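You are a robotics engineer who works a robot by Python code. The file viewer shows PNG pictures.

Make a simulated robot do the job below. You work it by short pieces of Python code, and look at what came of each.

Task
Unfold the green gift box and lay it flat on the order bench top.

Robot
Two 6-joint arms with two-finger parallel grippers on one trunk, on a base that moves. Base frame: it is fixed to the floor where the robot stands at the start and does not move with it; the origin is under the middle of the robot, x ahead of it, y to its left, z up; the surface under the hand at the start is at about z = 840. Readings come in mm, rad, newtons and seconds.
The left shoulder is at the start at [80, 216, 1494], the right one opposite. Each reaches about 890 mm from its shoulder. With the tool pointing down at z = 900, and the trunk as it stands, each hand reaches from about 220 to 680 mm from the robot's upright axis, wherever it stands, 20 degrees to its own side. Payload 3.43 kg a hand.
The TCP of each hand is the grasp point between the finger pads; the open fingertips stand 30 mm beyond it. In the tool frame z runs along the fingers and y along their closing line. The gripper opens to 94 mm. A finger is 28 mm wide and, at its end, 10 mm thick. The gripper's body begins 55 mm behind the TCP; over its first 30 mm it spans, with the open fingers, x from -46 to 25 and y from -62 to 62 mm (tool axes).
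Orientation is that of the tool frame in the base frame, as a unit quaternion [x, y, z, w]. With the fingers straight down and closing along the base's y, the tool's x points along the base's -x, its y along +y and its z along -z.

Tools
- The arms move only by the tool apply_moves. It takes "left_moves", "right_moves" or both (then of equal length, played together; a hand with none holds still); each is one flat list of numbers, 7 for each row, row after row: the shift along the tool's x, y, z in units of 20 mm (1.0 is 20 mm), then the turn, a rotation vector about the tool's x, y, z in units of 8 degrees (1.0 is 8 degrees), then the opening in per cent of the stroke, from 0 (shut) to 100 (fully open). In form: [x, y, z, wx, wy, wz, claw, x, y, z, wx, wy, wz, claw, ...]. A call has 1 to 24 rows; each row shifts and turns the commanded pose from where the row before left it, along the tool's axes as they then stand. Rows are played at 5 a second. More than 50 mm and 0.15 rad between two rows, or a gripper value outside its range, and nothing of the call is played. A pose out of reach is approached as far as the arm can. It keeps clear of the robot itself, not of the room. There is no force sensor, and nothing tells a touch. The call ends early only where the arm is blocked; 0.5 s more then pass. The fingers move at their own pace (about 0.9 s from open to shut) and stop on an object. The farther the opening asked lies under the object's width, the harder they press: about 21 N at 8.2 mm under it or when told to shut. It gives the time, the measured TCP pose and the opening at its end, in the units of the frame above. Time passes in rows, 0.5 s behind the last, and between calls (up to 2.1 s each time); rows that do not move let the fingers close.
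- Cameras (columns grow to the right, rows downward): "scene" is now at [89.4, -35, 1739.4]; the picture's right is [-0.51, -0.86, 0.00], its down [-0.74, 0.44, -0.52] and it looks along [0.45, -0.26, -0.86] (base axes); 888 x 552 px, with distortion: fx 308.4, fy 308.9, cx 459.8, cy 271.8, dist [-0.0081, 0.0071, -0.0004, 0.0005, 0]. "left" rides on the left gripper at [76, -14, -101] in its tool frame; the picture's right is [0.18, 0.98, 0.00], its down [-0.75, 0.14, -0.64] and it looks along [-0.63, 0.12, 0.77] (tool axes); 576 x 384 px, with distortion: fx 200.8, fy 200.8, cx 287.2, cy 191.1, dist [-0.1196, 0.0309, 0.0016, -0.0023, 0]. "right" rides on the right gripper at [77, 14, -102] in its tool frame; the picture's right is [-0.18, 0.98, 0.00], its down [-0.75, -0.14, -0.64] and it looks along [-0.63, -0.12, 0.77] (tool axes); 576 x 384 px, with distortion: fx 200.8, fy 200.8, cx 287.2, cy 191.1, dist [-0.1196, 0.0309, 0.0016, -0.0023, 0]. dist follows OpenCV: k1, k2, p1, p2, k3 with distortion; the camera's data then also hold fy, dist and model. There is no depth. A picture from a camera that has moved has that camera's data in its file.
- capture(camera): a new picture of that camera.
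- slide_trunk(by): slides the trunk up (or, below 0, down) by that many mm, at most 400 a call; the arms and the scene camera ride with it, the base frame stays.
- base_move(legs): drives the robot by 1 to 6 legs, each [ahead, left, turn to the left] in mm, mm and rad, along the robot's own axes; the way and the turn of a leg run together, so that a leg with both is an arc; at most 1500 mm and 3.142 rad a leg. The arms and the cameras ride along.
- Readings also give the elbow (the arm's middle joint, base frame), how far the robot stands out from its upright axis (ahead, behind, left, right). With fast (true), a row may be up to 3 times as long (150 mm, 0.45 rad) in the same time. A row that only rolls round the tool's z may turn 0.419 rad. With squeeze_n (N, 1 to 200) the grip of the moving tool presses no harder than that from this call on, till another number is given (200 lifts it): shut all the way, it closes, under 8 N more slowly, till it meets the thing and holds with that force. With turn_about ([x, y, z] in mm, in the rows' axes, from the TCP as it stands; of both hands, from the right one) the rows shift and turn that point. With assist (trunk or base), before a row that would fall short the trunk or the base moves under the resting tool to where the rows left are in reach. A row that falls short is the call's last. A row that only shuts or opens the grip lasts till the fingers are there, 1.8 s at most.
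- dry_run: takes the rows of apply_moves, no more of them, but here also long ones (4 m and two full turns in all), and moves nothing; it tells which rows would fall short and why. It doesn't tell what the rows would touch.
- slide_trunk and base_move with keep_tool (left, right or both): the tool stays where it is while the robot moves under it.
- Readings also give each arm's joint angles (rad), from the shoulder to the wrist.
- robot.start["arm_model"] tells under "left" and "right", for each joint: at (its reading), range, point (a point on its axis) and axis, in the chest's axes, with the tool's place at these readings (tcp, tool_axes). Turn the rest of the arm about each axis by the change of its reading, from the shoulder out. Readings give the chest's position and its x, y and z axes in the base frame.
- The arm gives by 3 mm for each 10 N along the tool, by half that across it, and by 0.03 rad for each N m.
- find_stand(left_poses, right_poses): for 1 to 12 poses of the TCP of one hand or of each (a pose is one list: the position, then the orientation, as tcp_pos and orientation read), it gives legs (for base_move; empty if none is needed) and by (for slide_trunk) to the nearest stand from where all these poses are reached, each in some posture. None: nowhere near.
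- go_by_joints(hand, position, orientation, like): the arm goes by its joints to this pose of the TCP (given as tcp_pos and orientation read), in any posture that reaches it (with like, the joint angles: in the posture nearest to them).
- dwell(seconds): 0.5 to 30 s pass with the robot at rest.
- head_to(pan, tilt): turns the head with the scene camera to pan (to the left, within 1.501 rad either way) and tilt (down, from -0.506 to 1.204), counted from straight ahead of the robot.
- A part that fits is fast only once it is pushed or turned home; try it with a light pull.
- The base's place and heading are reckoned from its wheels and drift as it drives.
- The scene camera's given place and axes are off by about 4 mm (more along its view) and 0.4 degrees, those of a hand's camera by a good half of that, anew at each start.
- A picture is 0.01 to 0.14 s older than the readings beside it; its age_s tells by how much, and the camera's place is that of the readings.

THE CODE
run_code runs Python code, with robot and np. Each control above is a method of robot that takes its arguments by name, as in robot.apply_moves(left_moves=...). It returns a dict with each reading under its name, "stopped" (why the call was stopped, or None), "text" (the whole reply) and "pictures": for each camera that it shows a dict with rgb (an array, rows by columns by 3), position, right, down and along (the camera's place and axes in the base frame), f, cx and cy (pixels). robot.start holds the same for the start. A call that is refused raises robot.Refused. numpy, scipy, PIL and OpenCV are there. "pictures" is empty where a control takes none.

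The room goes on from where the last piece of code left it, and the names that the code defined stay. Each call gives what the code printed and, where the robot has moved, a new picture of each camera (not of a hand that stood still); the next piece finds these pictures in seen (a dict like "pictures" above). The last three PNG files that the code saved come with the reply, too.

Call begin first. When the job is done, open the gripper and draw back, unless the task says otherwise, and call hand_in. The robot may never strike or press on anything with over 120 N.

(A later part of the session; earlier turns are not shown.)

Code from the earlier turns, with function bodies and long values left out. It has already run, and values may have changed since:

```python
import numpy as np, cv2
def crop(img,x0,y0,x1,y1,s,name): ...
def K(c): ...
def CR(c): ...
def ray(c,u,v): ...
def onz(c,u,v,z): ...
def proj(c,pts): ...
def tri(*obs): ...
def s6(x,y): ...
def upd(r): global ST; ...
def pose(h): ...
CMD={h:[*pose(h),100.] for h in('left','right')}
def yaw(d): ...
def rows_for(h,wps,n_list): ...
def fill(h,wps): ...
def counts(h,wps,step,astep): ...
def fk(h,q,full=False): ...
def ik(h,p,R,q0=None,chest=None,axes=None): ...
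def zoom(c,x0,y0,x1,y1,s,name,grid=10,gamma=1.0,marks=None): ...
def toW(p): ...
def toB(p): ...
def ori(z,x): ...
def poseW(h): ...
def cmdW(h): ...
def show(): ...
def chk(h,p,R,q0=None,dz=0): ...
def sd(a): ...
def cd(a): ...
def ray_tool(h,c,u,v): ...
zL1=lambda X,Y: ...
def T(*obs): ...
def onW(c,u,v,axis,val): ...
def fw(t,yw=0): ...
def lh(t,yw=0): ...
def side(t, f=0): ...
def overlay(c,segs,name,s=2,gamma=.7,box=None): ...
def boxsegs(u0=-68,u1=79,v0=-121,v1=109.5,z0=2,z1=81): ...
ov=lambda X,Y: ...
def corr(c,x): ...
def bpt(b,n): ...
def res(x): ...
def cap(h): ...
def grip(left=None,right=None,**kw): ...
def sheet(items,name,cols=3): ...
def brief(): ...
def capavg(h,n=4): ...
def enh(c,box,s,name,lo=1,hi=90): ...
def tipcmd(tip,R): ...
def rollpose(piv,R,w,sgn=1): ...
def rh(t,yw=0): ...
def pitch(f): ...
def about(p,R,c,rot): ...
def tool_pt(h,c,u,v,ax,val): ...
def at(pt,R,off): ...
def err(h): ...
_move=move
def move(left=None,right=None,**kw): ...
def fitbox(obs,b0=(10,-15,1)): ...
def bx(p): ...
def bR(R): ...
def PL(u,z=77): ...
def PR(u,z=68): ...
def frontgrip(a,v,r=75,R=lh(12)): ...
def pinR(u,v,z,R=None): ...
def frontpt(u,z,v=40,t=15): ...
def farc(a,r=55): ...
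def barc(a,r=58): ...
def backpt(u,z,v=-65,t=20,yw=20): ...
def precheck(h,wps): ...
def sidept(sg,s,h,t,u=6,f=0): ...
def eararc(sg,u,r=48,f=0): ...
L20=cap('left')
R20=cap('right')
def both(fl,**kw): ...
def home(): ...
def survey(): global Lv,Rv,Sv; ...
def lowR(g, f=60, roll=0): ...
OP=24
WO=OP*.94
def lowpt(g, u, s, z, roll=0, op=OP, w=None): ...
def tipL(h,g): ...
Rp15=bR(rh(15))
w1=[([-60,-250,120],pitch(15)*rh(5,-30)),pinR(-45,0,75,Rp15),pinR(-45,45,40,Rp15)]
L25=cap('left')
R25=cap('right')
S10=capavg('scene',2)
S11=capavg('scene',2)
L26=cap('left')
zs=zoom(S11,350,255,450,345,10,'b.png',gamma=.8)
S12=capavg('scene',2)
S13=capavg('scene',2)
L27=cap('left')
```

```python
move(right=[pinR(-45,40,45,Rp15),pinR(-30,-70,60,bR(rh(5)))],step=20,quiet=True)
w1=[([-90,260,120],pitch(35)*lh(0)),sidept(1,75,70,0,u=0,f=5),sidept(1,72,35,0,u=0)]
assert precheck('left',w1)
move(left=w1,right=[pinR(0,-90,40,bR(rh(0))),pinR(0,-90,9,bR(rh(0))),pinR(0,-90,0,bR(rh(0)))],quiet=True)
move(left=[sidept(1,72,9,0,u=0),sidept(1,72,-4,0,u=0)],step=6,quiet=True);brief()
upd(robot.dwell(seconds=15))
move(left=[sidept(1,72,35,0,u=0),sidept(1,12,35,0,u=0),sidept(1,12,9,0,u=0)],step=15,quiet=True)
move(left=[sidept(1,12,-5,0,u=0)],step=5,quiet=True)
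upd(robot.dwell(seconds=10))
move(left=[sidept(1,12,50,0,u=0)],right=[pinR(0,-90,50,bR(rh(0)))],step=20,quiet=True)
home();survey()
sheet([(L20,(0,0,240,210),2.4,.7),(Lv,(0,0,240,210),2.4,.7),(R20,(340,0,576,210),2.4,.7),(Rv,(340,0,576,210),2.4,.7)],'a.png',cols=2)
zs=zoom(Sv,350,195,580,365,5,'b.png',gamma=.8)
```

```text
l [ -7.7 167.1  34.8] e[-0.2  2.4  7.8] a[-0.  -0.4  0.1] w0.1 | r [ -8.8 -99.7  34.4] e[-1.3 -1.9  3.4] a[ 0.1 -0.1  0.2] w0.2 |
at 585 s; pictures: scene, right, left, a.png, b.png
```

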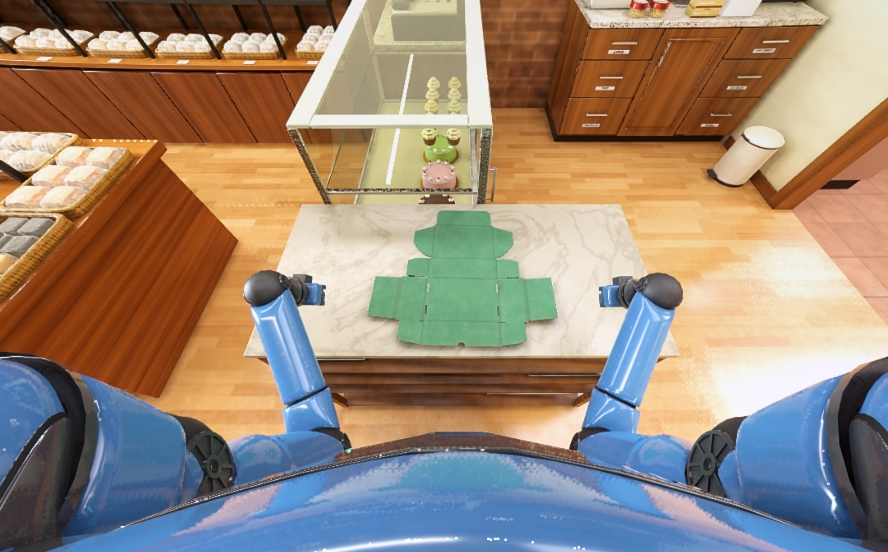

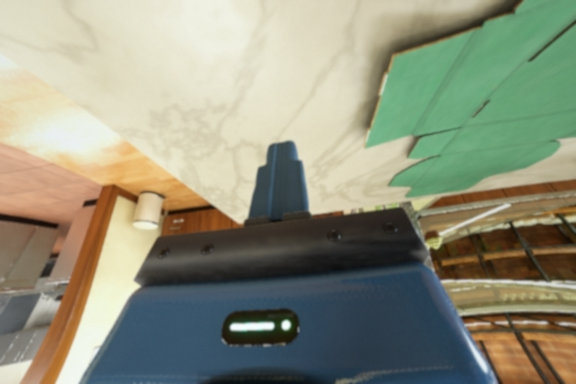

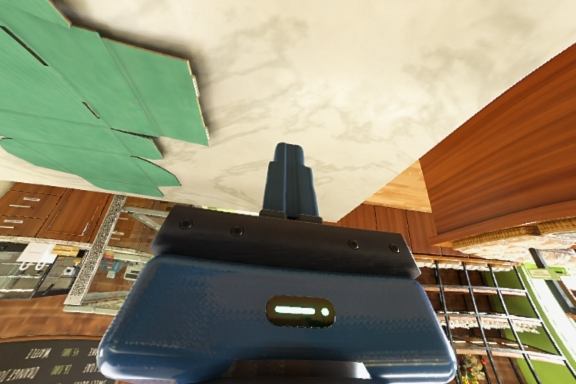

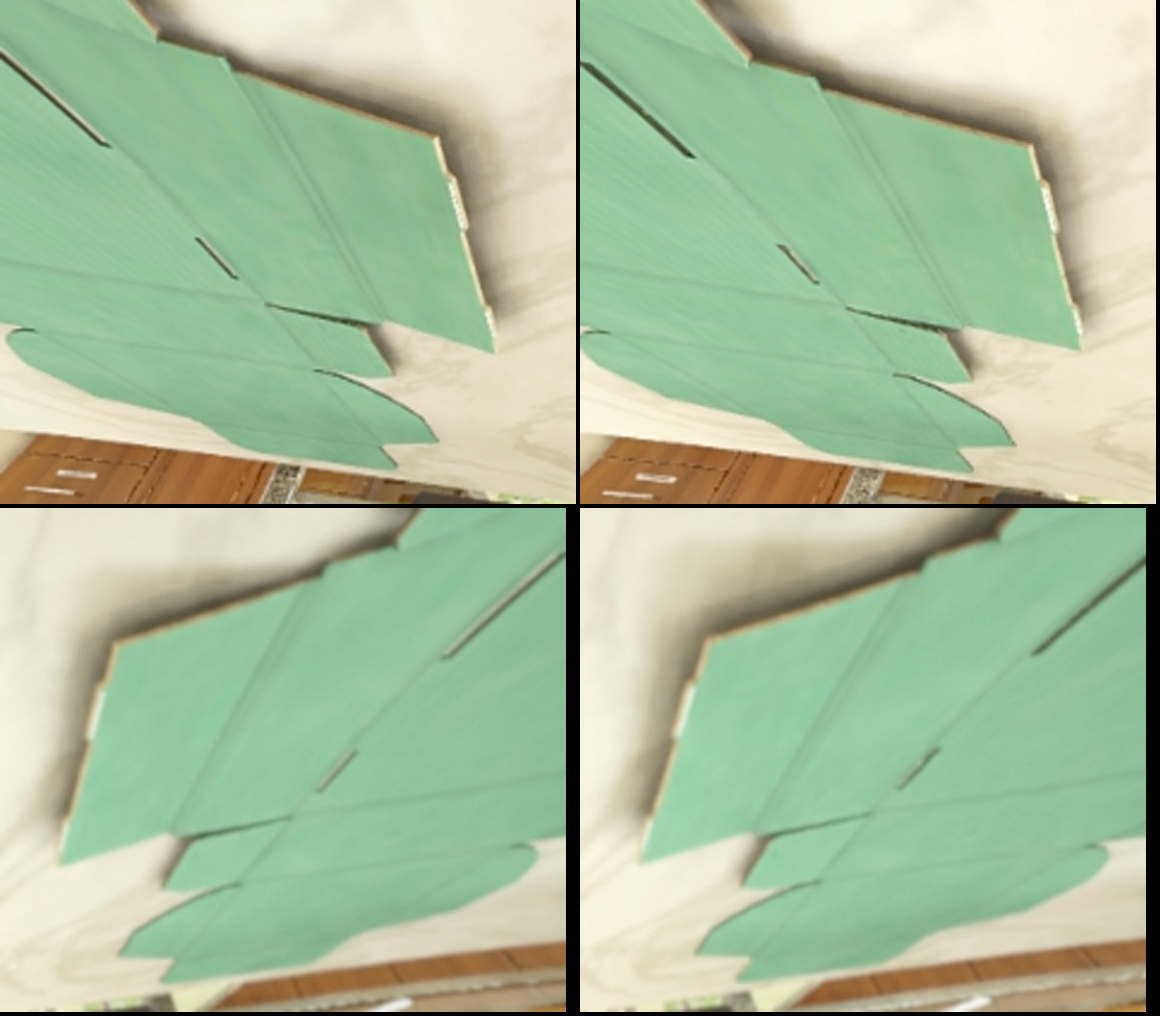

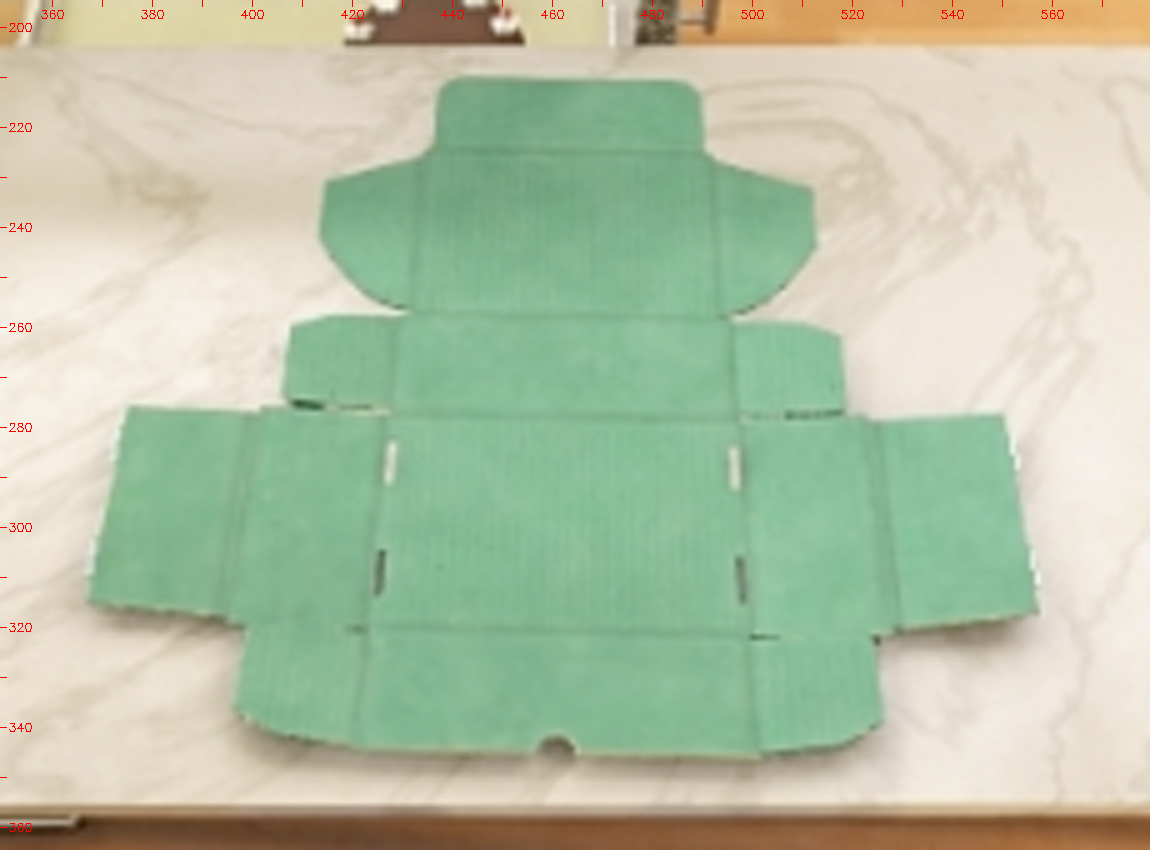

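```python
print('L free front',T((Lv,188,60.5),(Sv,*zs(88,603))),'back',T((Lv,209,145.5),(Sv,*zs(128,406))))
print('L B front',T((Lv,97,32),(Sv,*zs(226,622))),'ear',T((Lv,70.5,27),(Sv,*zs(248,628))))
print('R free front',T((Rv,393,54),(Sv,*zs(1040,613))),'back',T((Rv,366,148),(Sv,*zs(1004,414))))
BX=np.array([-6.5,-7.8,-0.9])
def presspt(h,u,v,z,f=0,R=None):
    g=1 if h=='left' else -1
    R=R or bR(pitch(f)*(lh(0) if g>0 else rh(0)));return (at(bx([u,v,z]),R,[0,0,31]),R,0)
move(left=[([-40,260,120],pitch(15)*lh(0,30))],right=[([-40,-270,120],pitch(15)*rh(0,-30))],quiet=True)
H={1:'left',-1:'right'}
assert precheck('left',[presspt('left',74,75,40),presspt('left',74,75,-6)]) and precheck('right',[presspt('right',74,-75,40),presspt('right',74,-75,-6)])
both(lambda g:[presspt(H[g],74,g*75,45),presspt(H[g],74,g*75,10)],step=20)
both(lambda g:[presspt(H[g],74,g*75,-5)],step=5);brief()
upd(robot.dwell(seconds=20));La_=cap('left');Ra_=cap('right')
both(lambda g:[presspt(H[g],74,g*75,35),presspt(H[g],-74,g*75,40),presspt(H[g],-74,g*75,10)],step=20)
both(lambda g:[presspt(H[g],-74,g*75,-5)],step=5);brief()
upd(robot.dwell(seconds=15))
both(lambda g:[presspt(H[g],-74,g*80,50)],step=20)
home();survey()
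sheet([(L20,(0,0,240,210),2.4,.7),(Lv,(0,0,240,210),2.4,.7),(R20,(340,0,576,210),2.4,.7),(Rv,(340,0,576,210),2.4,.7)],'a.png',cols=2)
zs=zoom(Sv,350,195,580,365,5,'b.png',gamma=.8)
```

```text
L free front (array([-68.7, 268.1,  15.5]), [1.0, 1.0]) back (array([ 65.2, 265.6,  14.8]), [0.1, 0.1])
L B front (array([-77.3, 188.1,   8.6]), [0.5, 0.5]) ear (array([-81.8, 173.9,  14.6]), [2.1, 2.1])
R free front (array([ -76.7, -278.6,   27.8]), [0.6, 0.6]) back (array([  56.7, -279. ,   27.3]), [0.7, 0.7])
l [67.6 66.8 34. ] e[-1.1  0.8  8. ] a[ 0.3 -0.5 -0. ] w0.1 | r [ 64.1 -84.5  35.2] e[-2.2 -0.5  9.2] a[ 0.  -0.3 -0. ] w0.2 | 
l [-79.5  68.5  35.1] e[-0.2  0.1  9.1] a[ 0.3 -0.4  0.1] w0.1 | r [-83.2 -82.5  34.6] e[-1.5 -0.9  8.6] a[ 0.  -0.3 -0.1] w0.2 |
at 635 s; pictures: scene, a.png, b.png
```

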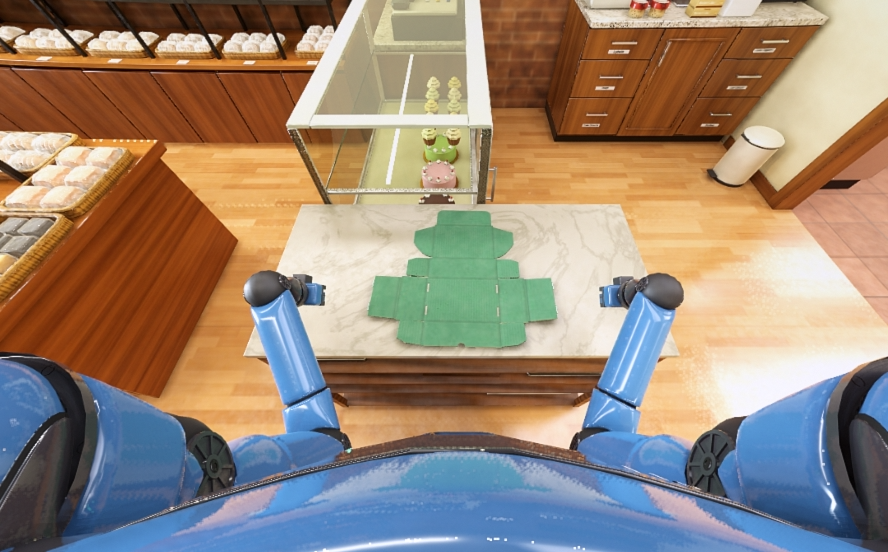

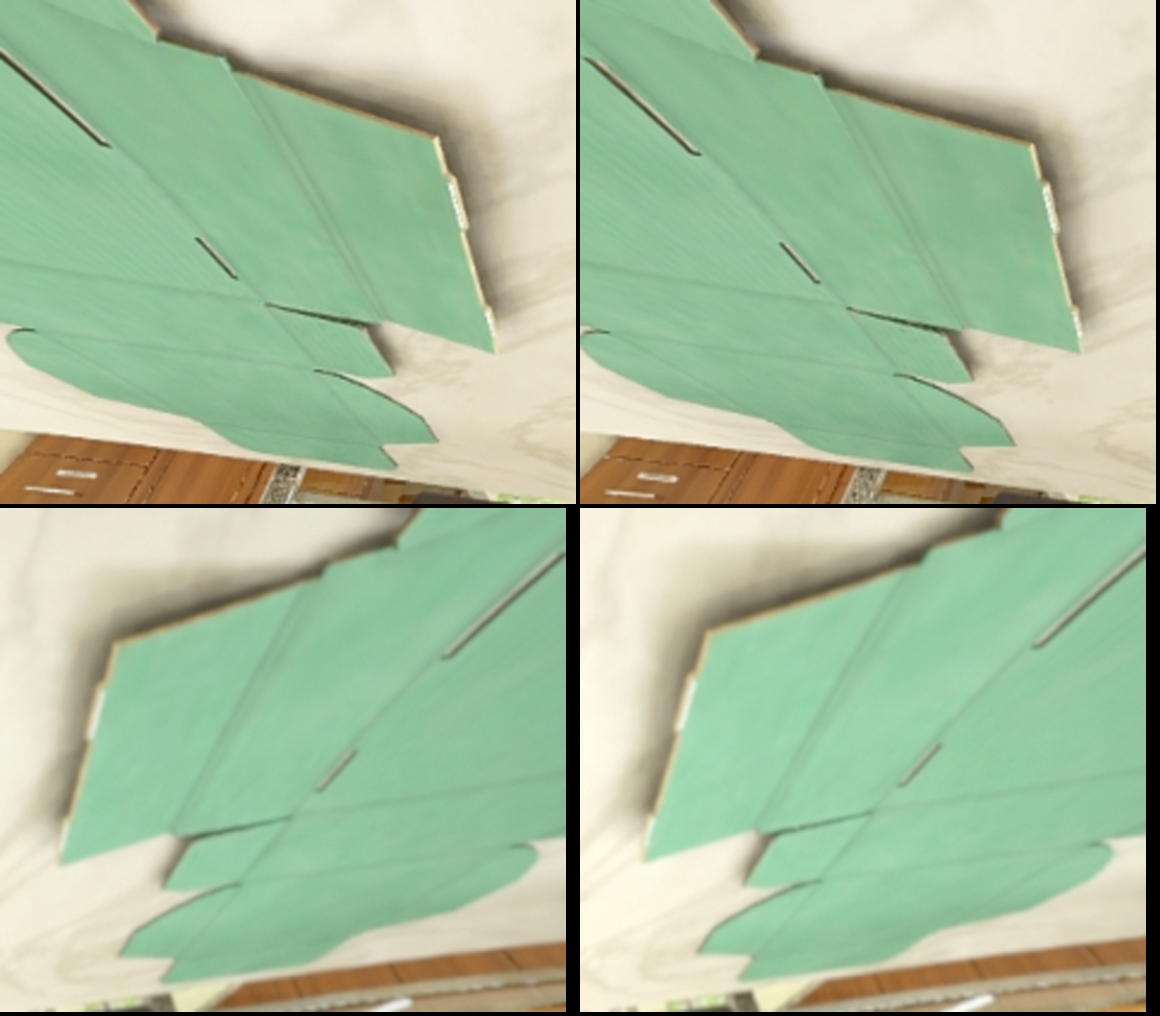

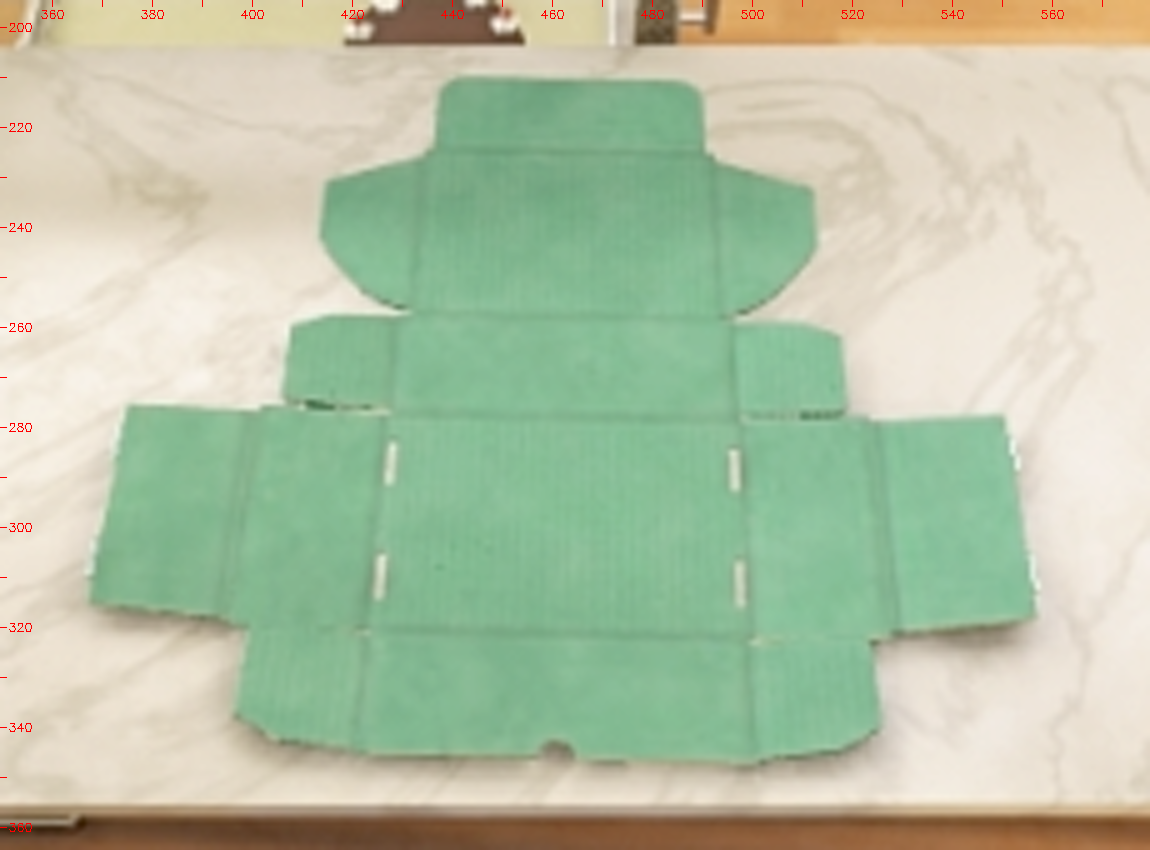

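```python
import inspect
brief()
survey()
```

```text
l [-70.3 370.7 133.7] e[-0.3  0.7  3.7] a[ 0.3  0.2 -0.1] w0.1 | r [ -70.2 -382.6  131. ] e[-0.2 -2.6  1. ] a[0.2 0.2 0.1] w0.2 |
at 635 s; pictures: none, as the robot has not moved
```

```python
from PIL import Image
Image.fromarray(Sv['rgb'].astype('uint8')).resize((1776,1104),Image.LANCZOS).save('s.png')
Image.fromarray(Lv['rgb'].astype('uint8')).resize((1152,768),Image.LANCZOS).save('l.png')
Image.fromarray(Rv['rgb'].astype('uint8')).resize((1152,768),Image.LANCZOS).save('r.png')
print(WO,OP)
```

```text
22.56 24
at 635 s; pictures: s.png, l.png, r.png
```

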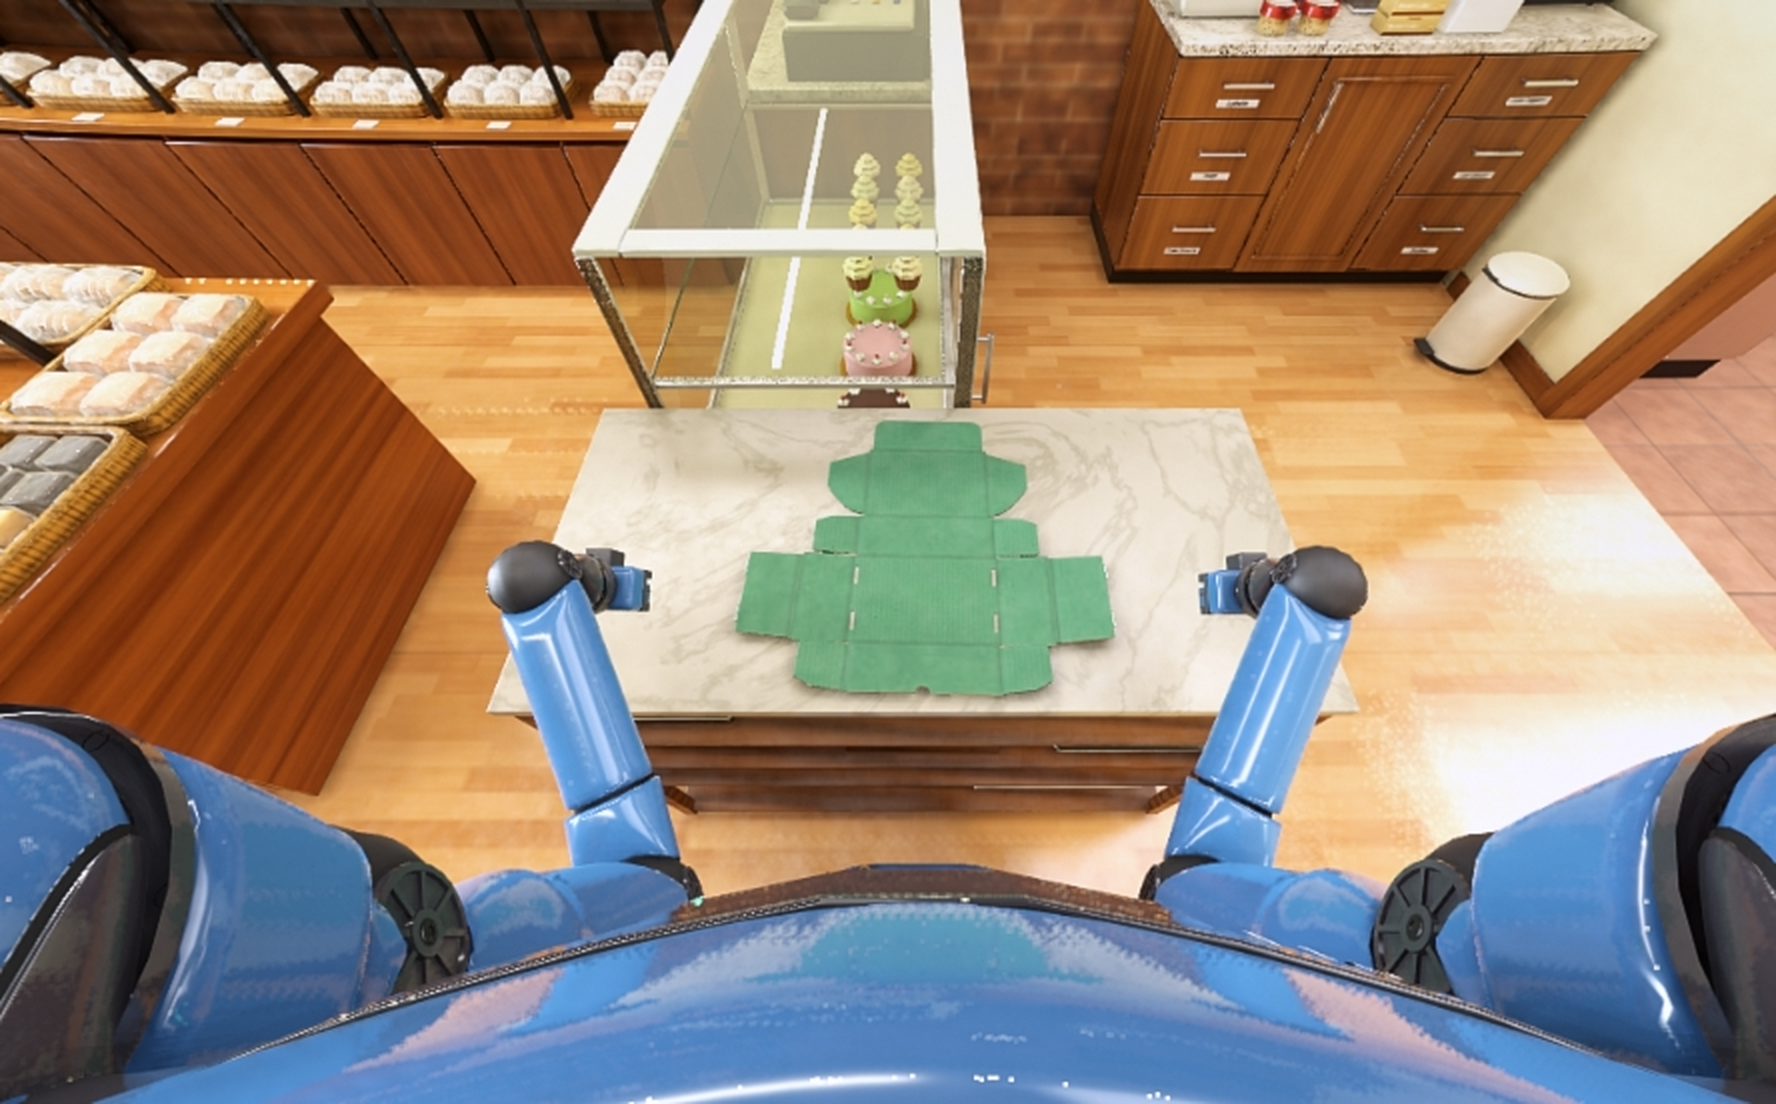

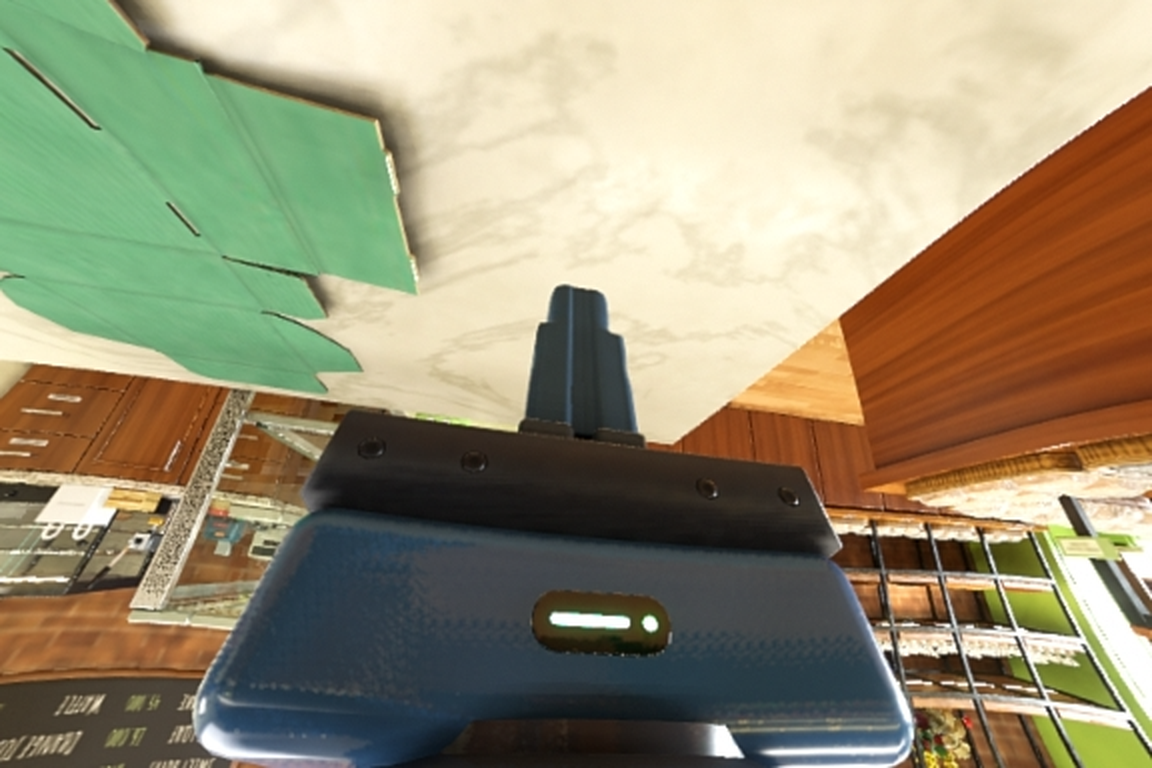

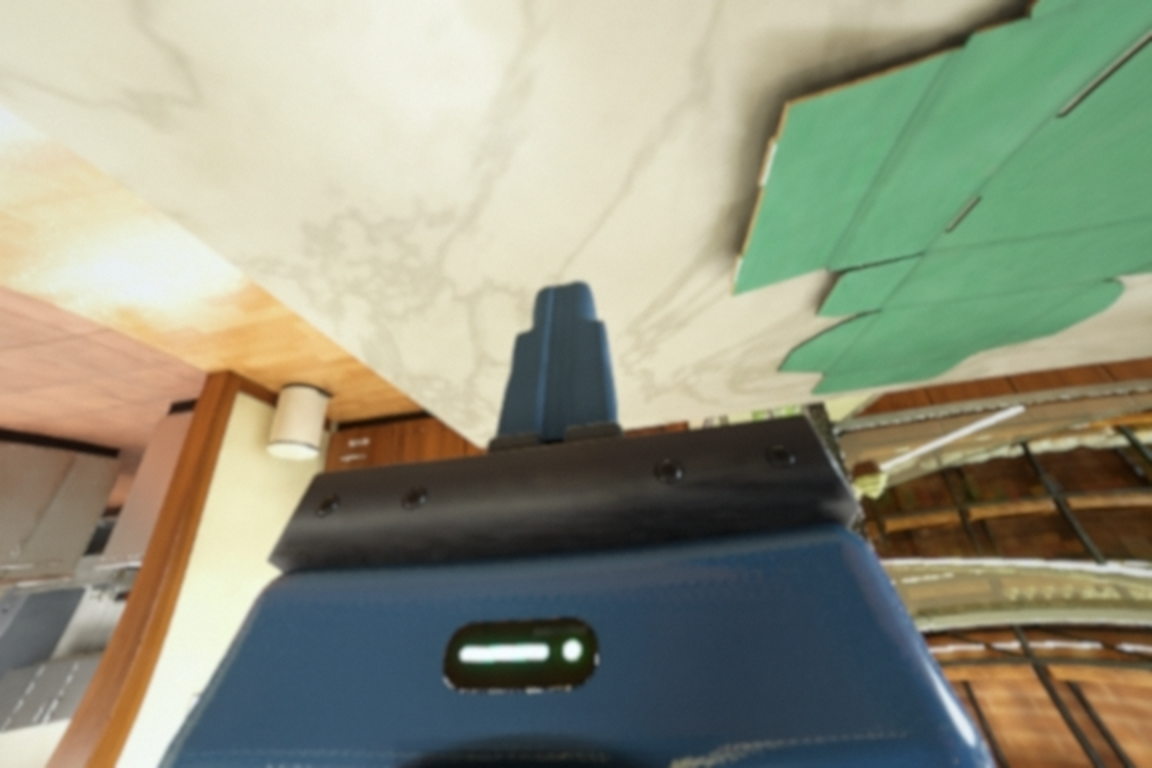

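```python
Rp=bR(lh(15))
wl=[([-40,260,120],pitch(15)*lh(0,30)),presspt('left',-45,60,70,R=Rp),presspt('left',-45,-45,50,R=Rp),presspt('left',-45,-45,12,R=Rp)]
wr=[([-100,-340,120],pitch(40)*rh(0,-45),OP),lowpt(-1,-85,161,70),lowpt(-1,-85,161,35),lowpt(-1,-85,161,20)]
print(precheck('left',wl),precheck('right',wr))
```

```text
True True
at 635 s; pictures: none, as the robot has not moved
```

```python
move(left=wl,right=wr,quiet=True);brief()
move(left=[presspt('left',-45,-45,1,R=Rp)],step=5,quiet=True);brief()
```

```text
clock: 638.5
left_tcp_pos: [661.0, 133.6, 942.2]
left_orientation: [0.736, 0.667, -0.076, 0.086]
left_width: 0.1
left_joint angles: [-0.19, 0.195, 0.0, 1.695, 0.22, -1.801, -1.262]
left_elbow: [370.2, 287.8, 1077.9]
right_tcp_pos: [535.5, -242.6, 941.0]
right_orientation: [-0.483, 0.75, -0.317, 0.323]
right_width: 22.9
right_joint angles: [0.382, -0.421, 0.0, 2.056, 0.394, -0.764, -1.845]
right_elbow: [100.1, -43.9, 1078.8]
right hand out of reach, approached as far as the arm can: row 15 (row 15: the arm would meet the robot's body; short by 10.0 mm and 0.122 rad)
left joints allow a turn about the tool's z of: [1.745, -4.189]
right joints allow a turn about the tool's z of: [0.0, -1.047]
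trunk travel left (down, up): [-756.0, 84.0]
robot x, y, heading: [153.5, 119.7, -0.16]
stands out: [548.0, 360.0, 359.0, 394.0]
chest position: [153.3, 122.7, 1426.7]
chest axes: [[0.9875, -0.1576, -0.0002], [0.1576, 0.9875, 0.0001], [0.0002, -0.0001, 1.0]]
head pan, tilt: [0.0, 1.0]
Traceback (most recent call last):
  File "code90", line 1, in <module>
    move(left=wl,right=wr,quiet=True);brief()
    ~~~~^^^^^^^^^^^^^^^^^^^^^^^^^^^^^
  File "code48", line 6, in move
    return _move(left=left,right=right,**kw)
  File "code8", line 32, in move
    raise RuntimeError('move cut short')
RuntimeError: move cut short
at 638 s; pictures: scene, right, left
```

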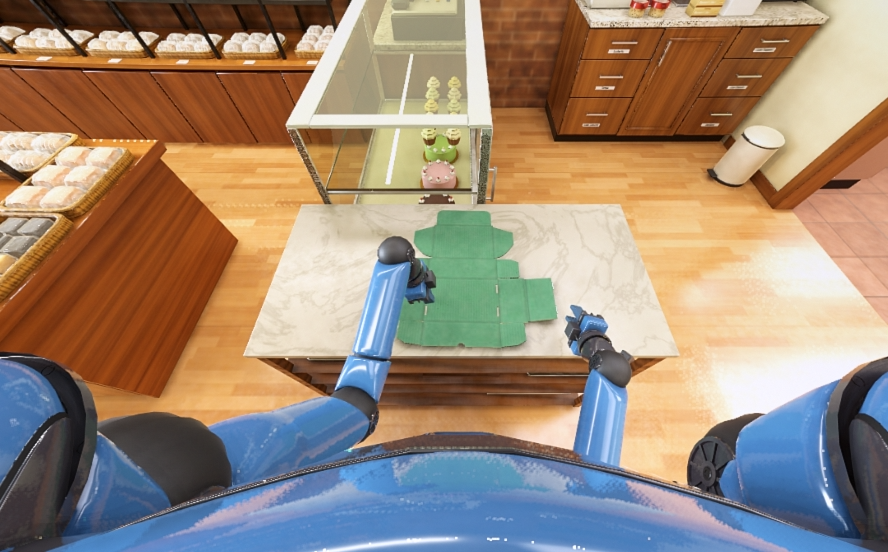

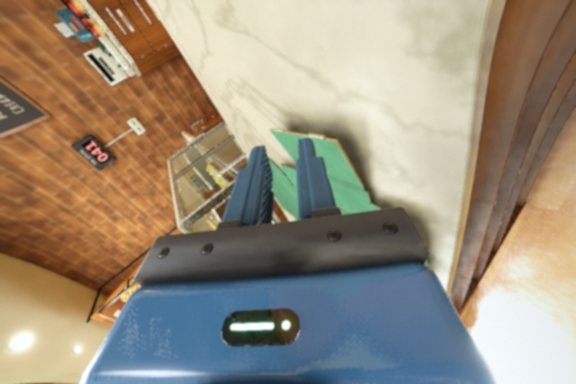

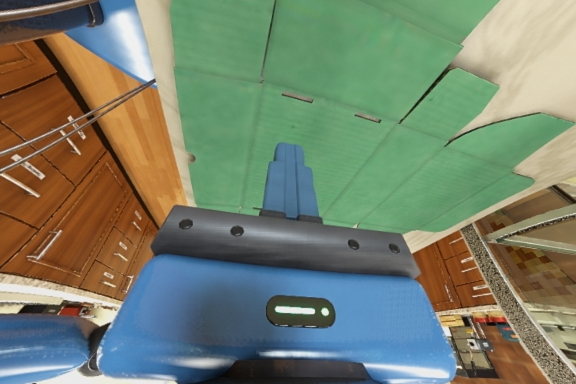

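```python
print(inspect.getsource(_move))
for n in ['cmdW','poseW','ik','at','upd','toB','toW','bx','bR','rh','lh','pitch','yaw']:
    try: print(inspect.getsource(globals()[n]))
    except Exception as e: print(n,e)
brief()
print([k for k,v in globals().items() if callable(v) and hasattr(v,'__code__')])
```

```text
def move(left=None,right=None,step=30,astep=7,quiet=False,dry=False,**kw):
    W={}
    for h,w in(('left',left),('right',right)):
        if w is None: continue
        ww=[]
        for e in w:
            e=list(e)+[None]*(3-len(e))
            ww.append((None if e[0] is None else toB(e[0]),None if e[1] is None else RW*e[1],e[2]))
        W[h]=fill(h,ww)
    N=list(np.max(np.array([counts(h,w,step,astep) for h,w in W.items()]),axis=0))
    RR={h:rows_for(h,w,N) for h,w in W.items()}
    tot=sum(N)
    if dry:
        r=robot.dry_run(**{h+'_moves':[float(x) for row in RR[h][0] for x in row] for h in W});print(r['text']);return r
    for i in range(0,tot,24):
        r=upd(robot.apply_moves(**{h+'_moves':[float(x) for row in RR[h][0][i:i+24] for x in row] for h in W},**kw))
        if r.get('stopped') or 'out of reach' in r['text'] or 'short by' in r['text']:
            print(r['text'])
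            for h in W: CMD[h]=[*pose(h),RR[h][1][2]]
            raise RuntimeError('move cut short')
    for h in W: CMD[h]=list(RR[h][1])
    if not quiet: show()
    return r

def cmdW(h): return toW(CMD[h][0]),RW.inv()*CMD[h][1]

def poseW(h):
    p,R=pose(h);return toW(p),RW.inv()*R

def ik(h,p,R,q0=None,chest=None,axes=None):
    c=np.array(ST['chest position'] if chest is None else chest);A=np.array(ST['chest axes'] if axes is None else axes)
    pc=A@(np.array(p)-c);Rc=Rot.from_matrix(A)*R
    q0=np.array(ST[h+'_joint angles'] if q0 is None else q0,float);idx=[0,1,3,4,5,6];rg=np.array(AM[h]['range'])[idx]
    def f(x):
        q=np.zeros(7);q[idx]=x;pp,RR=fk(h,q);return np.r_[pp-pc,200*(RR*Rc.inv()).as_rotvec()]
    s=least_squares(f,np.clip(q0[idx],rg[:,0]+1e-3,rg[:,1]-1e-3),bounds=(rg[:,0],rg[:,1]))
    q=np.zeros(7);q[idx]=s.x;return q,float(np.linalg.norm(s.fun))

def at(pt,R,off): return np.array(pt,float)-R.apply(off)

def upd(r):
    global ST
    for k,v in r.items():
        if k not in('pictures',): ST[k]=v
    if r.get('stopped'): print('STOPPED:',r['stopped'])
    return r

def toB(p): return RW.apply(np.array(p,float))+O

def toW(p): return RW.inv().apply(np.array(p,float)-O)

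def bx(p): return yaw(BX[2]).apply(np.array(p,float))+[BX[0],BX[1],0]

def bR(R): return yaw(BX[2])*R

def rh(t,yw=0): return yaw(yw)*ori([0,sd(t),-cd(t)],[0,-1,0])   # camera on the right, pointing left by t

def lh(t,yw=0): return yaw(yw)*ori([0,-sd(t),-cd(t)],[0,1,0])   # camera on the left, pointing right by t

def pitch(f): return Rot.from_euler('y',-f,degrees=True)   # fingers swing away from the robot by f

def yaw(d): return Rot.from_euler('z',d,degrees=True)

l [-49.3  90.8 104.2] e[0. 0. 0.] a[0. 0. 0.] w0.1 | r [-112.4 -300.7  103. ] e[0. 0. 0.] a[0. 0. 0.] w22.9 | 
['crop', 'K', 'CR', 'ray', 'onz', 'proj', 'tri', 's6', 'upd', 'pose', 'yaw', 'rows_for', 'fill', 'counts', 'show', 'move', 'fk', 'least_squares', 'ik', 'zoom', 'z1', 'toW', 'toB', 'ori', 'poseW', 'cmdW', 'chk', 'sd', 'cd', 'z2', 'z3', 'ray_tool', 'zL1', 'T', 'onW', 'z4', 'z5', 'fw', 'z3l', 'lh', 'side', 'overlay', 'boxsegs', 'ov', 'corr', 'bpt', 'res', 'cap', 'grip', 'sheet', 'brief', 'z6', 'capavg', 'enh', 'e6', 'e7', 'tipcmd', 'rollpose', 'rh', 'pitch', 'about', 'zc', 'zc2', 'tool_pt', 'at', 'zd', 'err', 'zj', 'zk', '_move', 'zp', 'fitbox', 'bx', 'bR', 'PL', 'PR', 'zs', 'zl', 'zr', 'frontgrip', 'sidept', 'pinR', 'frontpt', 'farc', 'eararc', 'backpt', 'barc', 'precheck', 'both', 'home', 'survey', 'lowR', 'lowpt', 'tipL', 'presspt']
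at 638 s; pictures: none, as the robot has not moved
```

```python
move(left=[([-49,91,80],Rp)],quiet=True)
r=upd(robot.slide_trunk(by=60))
for h in('left','right'): CMD[h]=[*pose(h),CMD[h][2]]
brief()
wl=[presspt('left',-45,60,70,R=Rp),presspt('left',-45,-45,50,R=Rp),presspt('left',-45,-45,12,R=Rp)]
wr=[lowpt(-1,-85,161,70),lowpt(-1,-85,161,35),lowpt(-1,-85,161,20)]
_=move(left=wl,right=wr,dry=True)
_=move(right=wr+[lowpt(-1,-80,149,10),lowpt(-1,-66,149,10),lowpt(-1,-63,149,9,roll=-4,op=3)],dry=True)
```

```text
l [-47.9  90.1 139.1] e[0. 0. 0.] a[0. 0. 0.] w0.1 | r [-111.3 -299.7  163.9] e[0. 0. 0.] a[0. 0. 0.] w22.9 | 
every row is in reach
every row is in reach
at 640 s; pictures: scene, right, left
```

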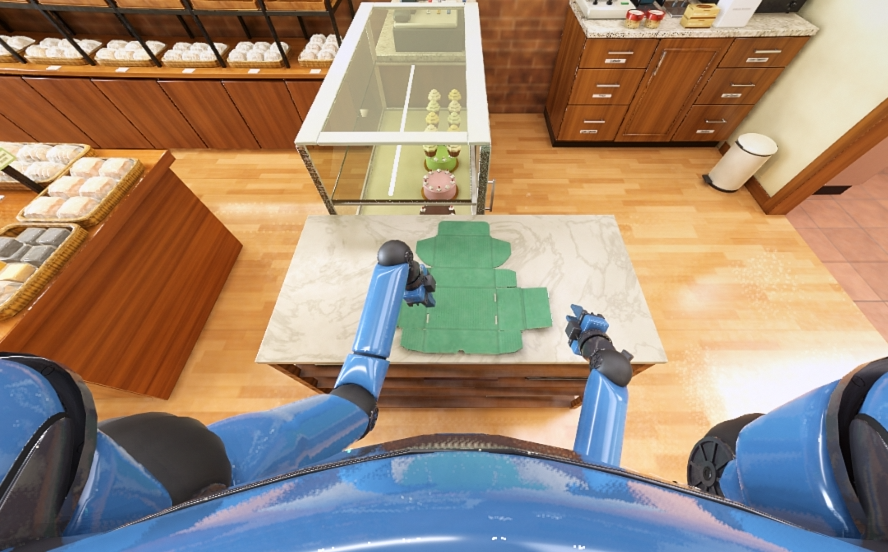

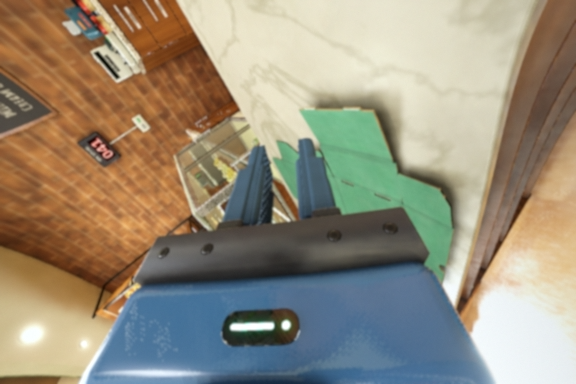

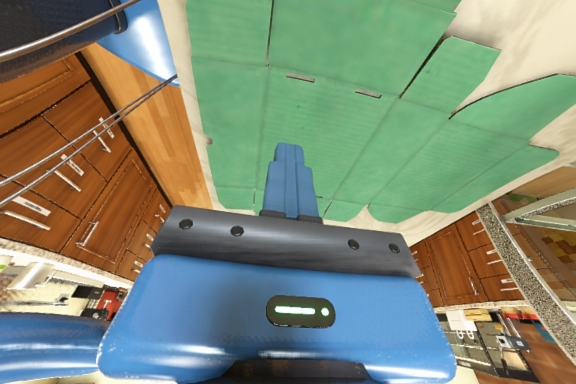

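```python
move(left=wl,right=wr,quiet=True);brief()
move(left=[presspt('left',-45,-45,1,R=Rp)],step=5,quiet=True);brief()
print(tipL('right',-1))
c=capavg('right',2)
Image.fromarray(c['rgb'].astype('uint8')).crop((170,70,450,260)).resize((1400,950),Image.LANCZOS).save('r.png')
```

```text
l [-53.1 -46.1  42.3] e[-1.  -2.   0.4] a[ 0.2  0.  -0.1] w0.1 | r [-116.2 -279.6   45.2] e[ 0.7  0.  -0.1] a[ 0.2  0.4 -0.2] w22.9 | 
l [-53.5 -45.7  37.3] e[-1.4 -1.7  6.4] a[ 0.4 -0.1 -0. ] w0.1 | r [-119.7 -279.5   46. ] e[-2.7  0.1  0.7] a[ 0.1  0.3 -0.3] w22.9 | 
[ -98.7 -279.9   20.5]
at 644 s; pictures: scene, right, left, r.png
```

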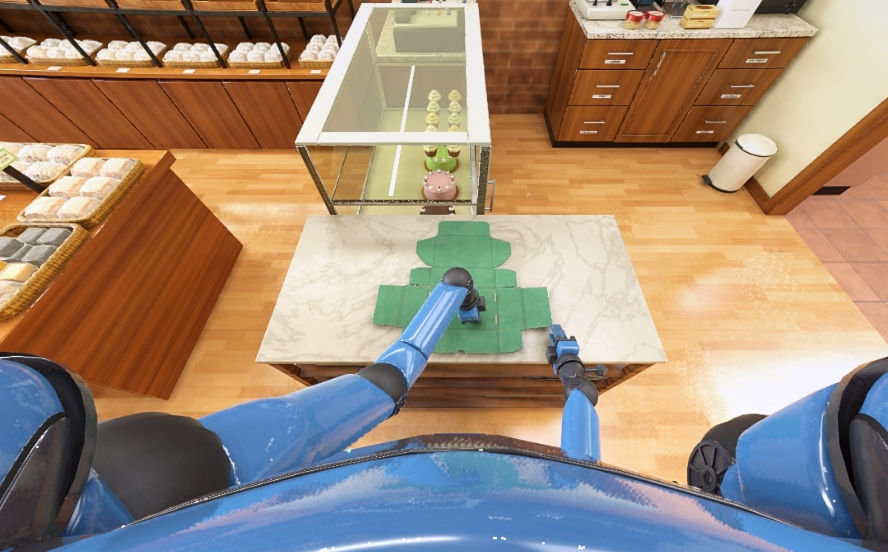

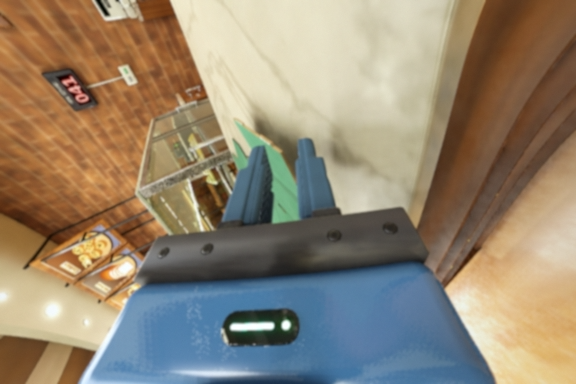

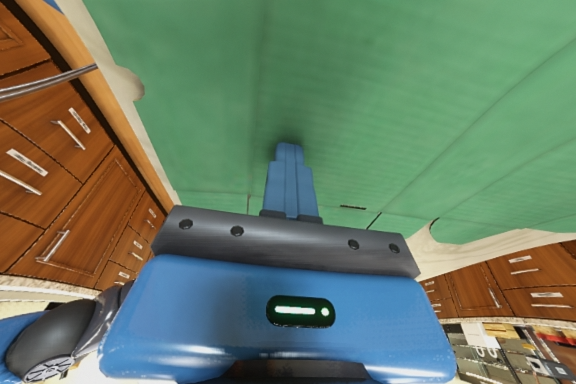

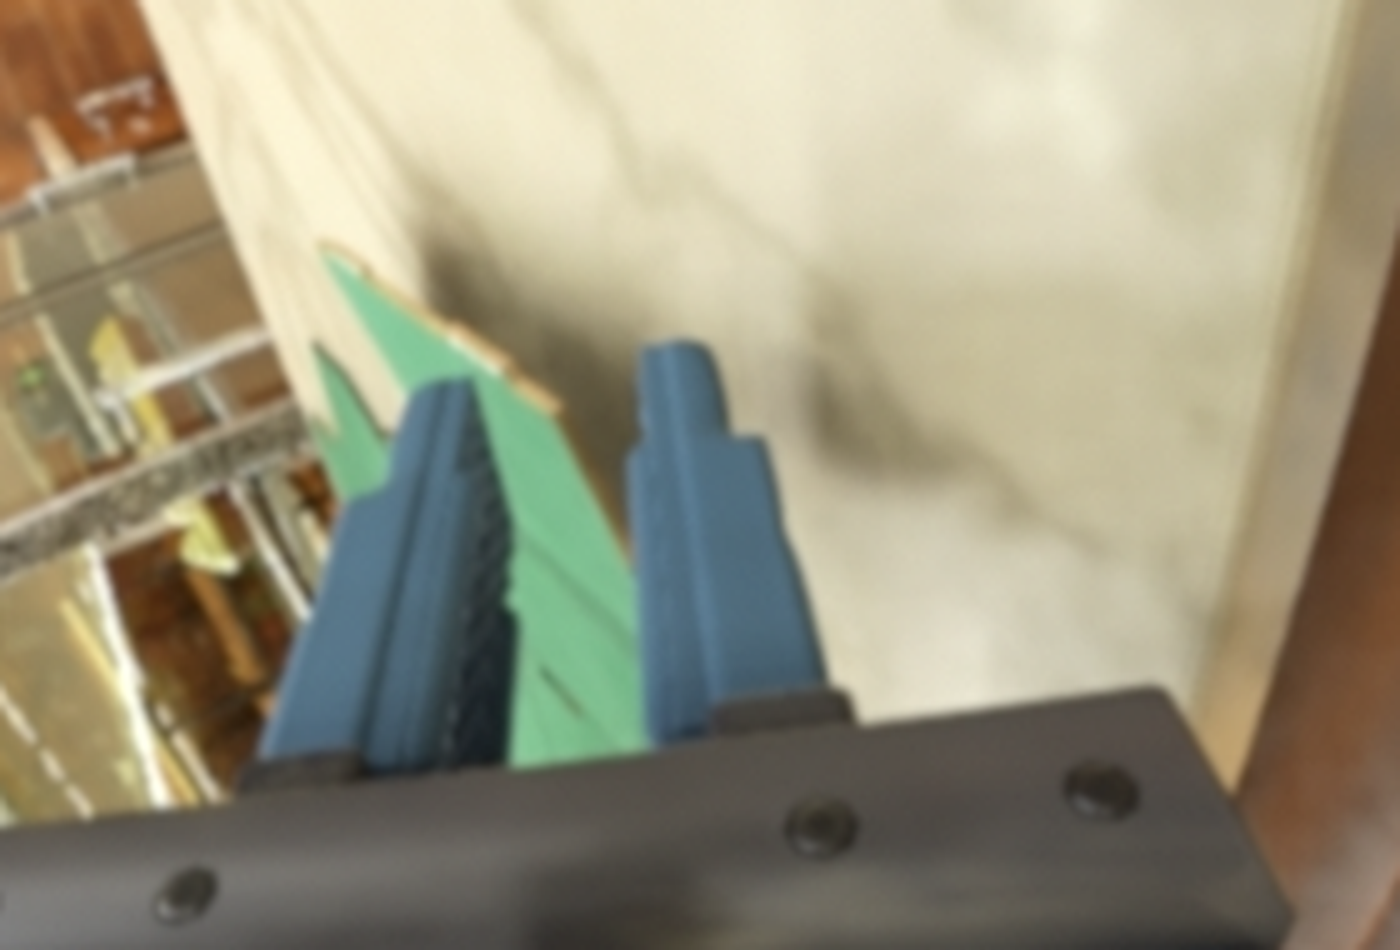

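```python
move(right=[lowpt(-1,-80,149,10.5)],step=6,quiet=True);brief();print(tipL('right',-1))
c1=capavg('right',2)
move(right=[lowpt(-1,-64,149,10.5)],step=5,quiet=True);brief();print(tipL('right',-1))
c2=capavg('right',2)
im=Image.new('RGB',(1600,760))
for i,c in enumerate((c1,c2)): im.paste(Image.fromarray(c['rgb'].astype('uint8')).crop((190,70,390,260)).resize((800,760),Image.LANCZOS),(800*i,0))
im.save('r.png')
```

```text
l [-53.4 -45.8  37.2] e[-1.3 -1.8  6.3] a[ 0.5 -0.  -0. ] w0.1 | r [-113.1 -266.6   37.4] e[-1.3  1.1  1.6] a[ 0.2  0.4 -0.2] w22.9 | 
[ -92.2 -266.9   11.8]
l [-53.4 -45.8  37.2] e[-1.3 -1.8  6.3] a[ 0.5 -0.  -0. ] w0.1 | r [ -96.  -269.3   36.7] e[-0.2 -1.3  0.9] a[ 0.2  0.4 -0.2] w22.9 | 
[ -75.1 -269.6   11.1]
at 646 s; pictures: scene, right, r.png
```

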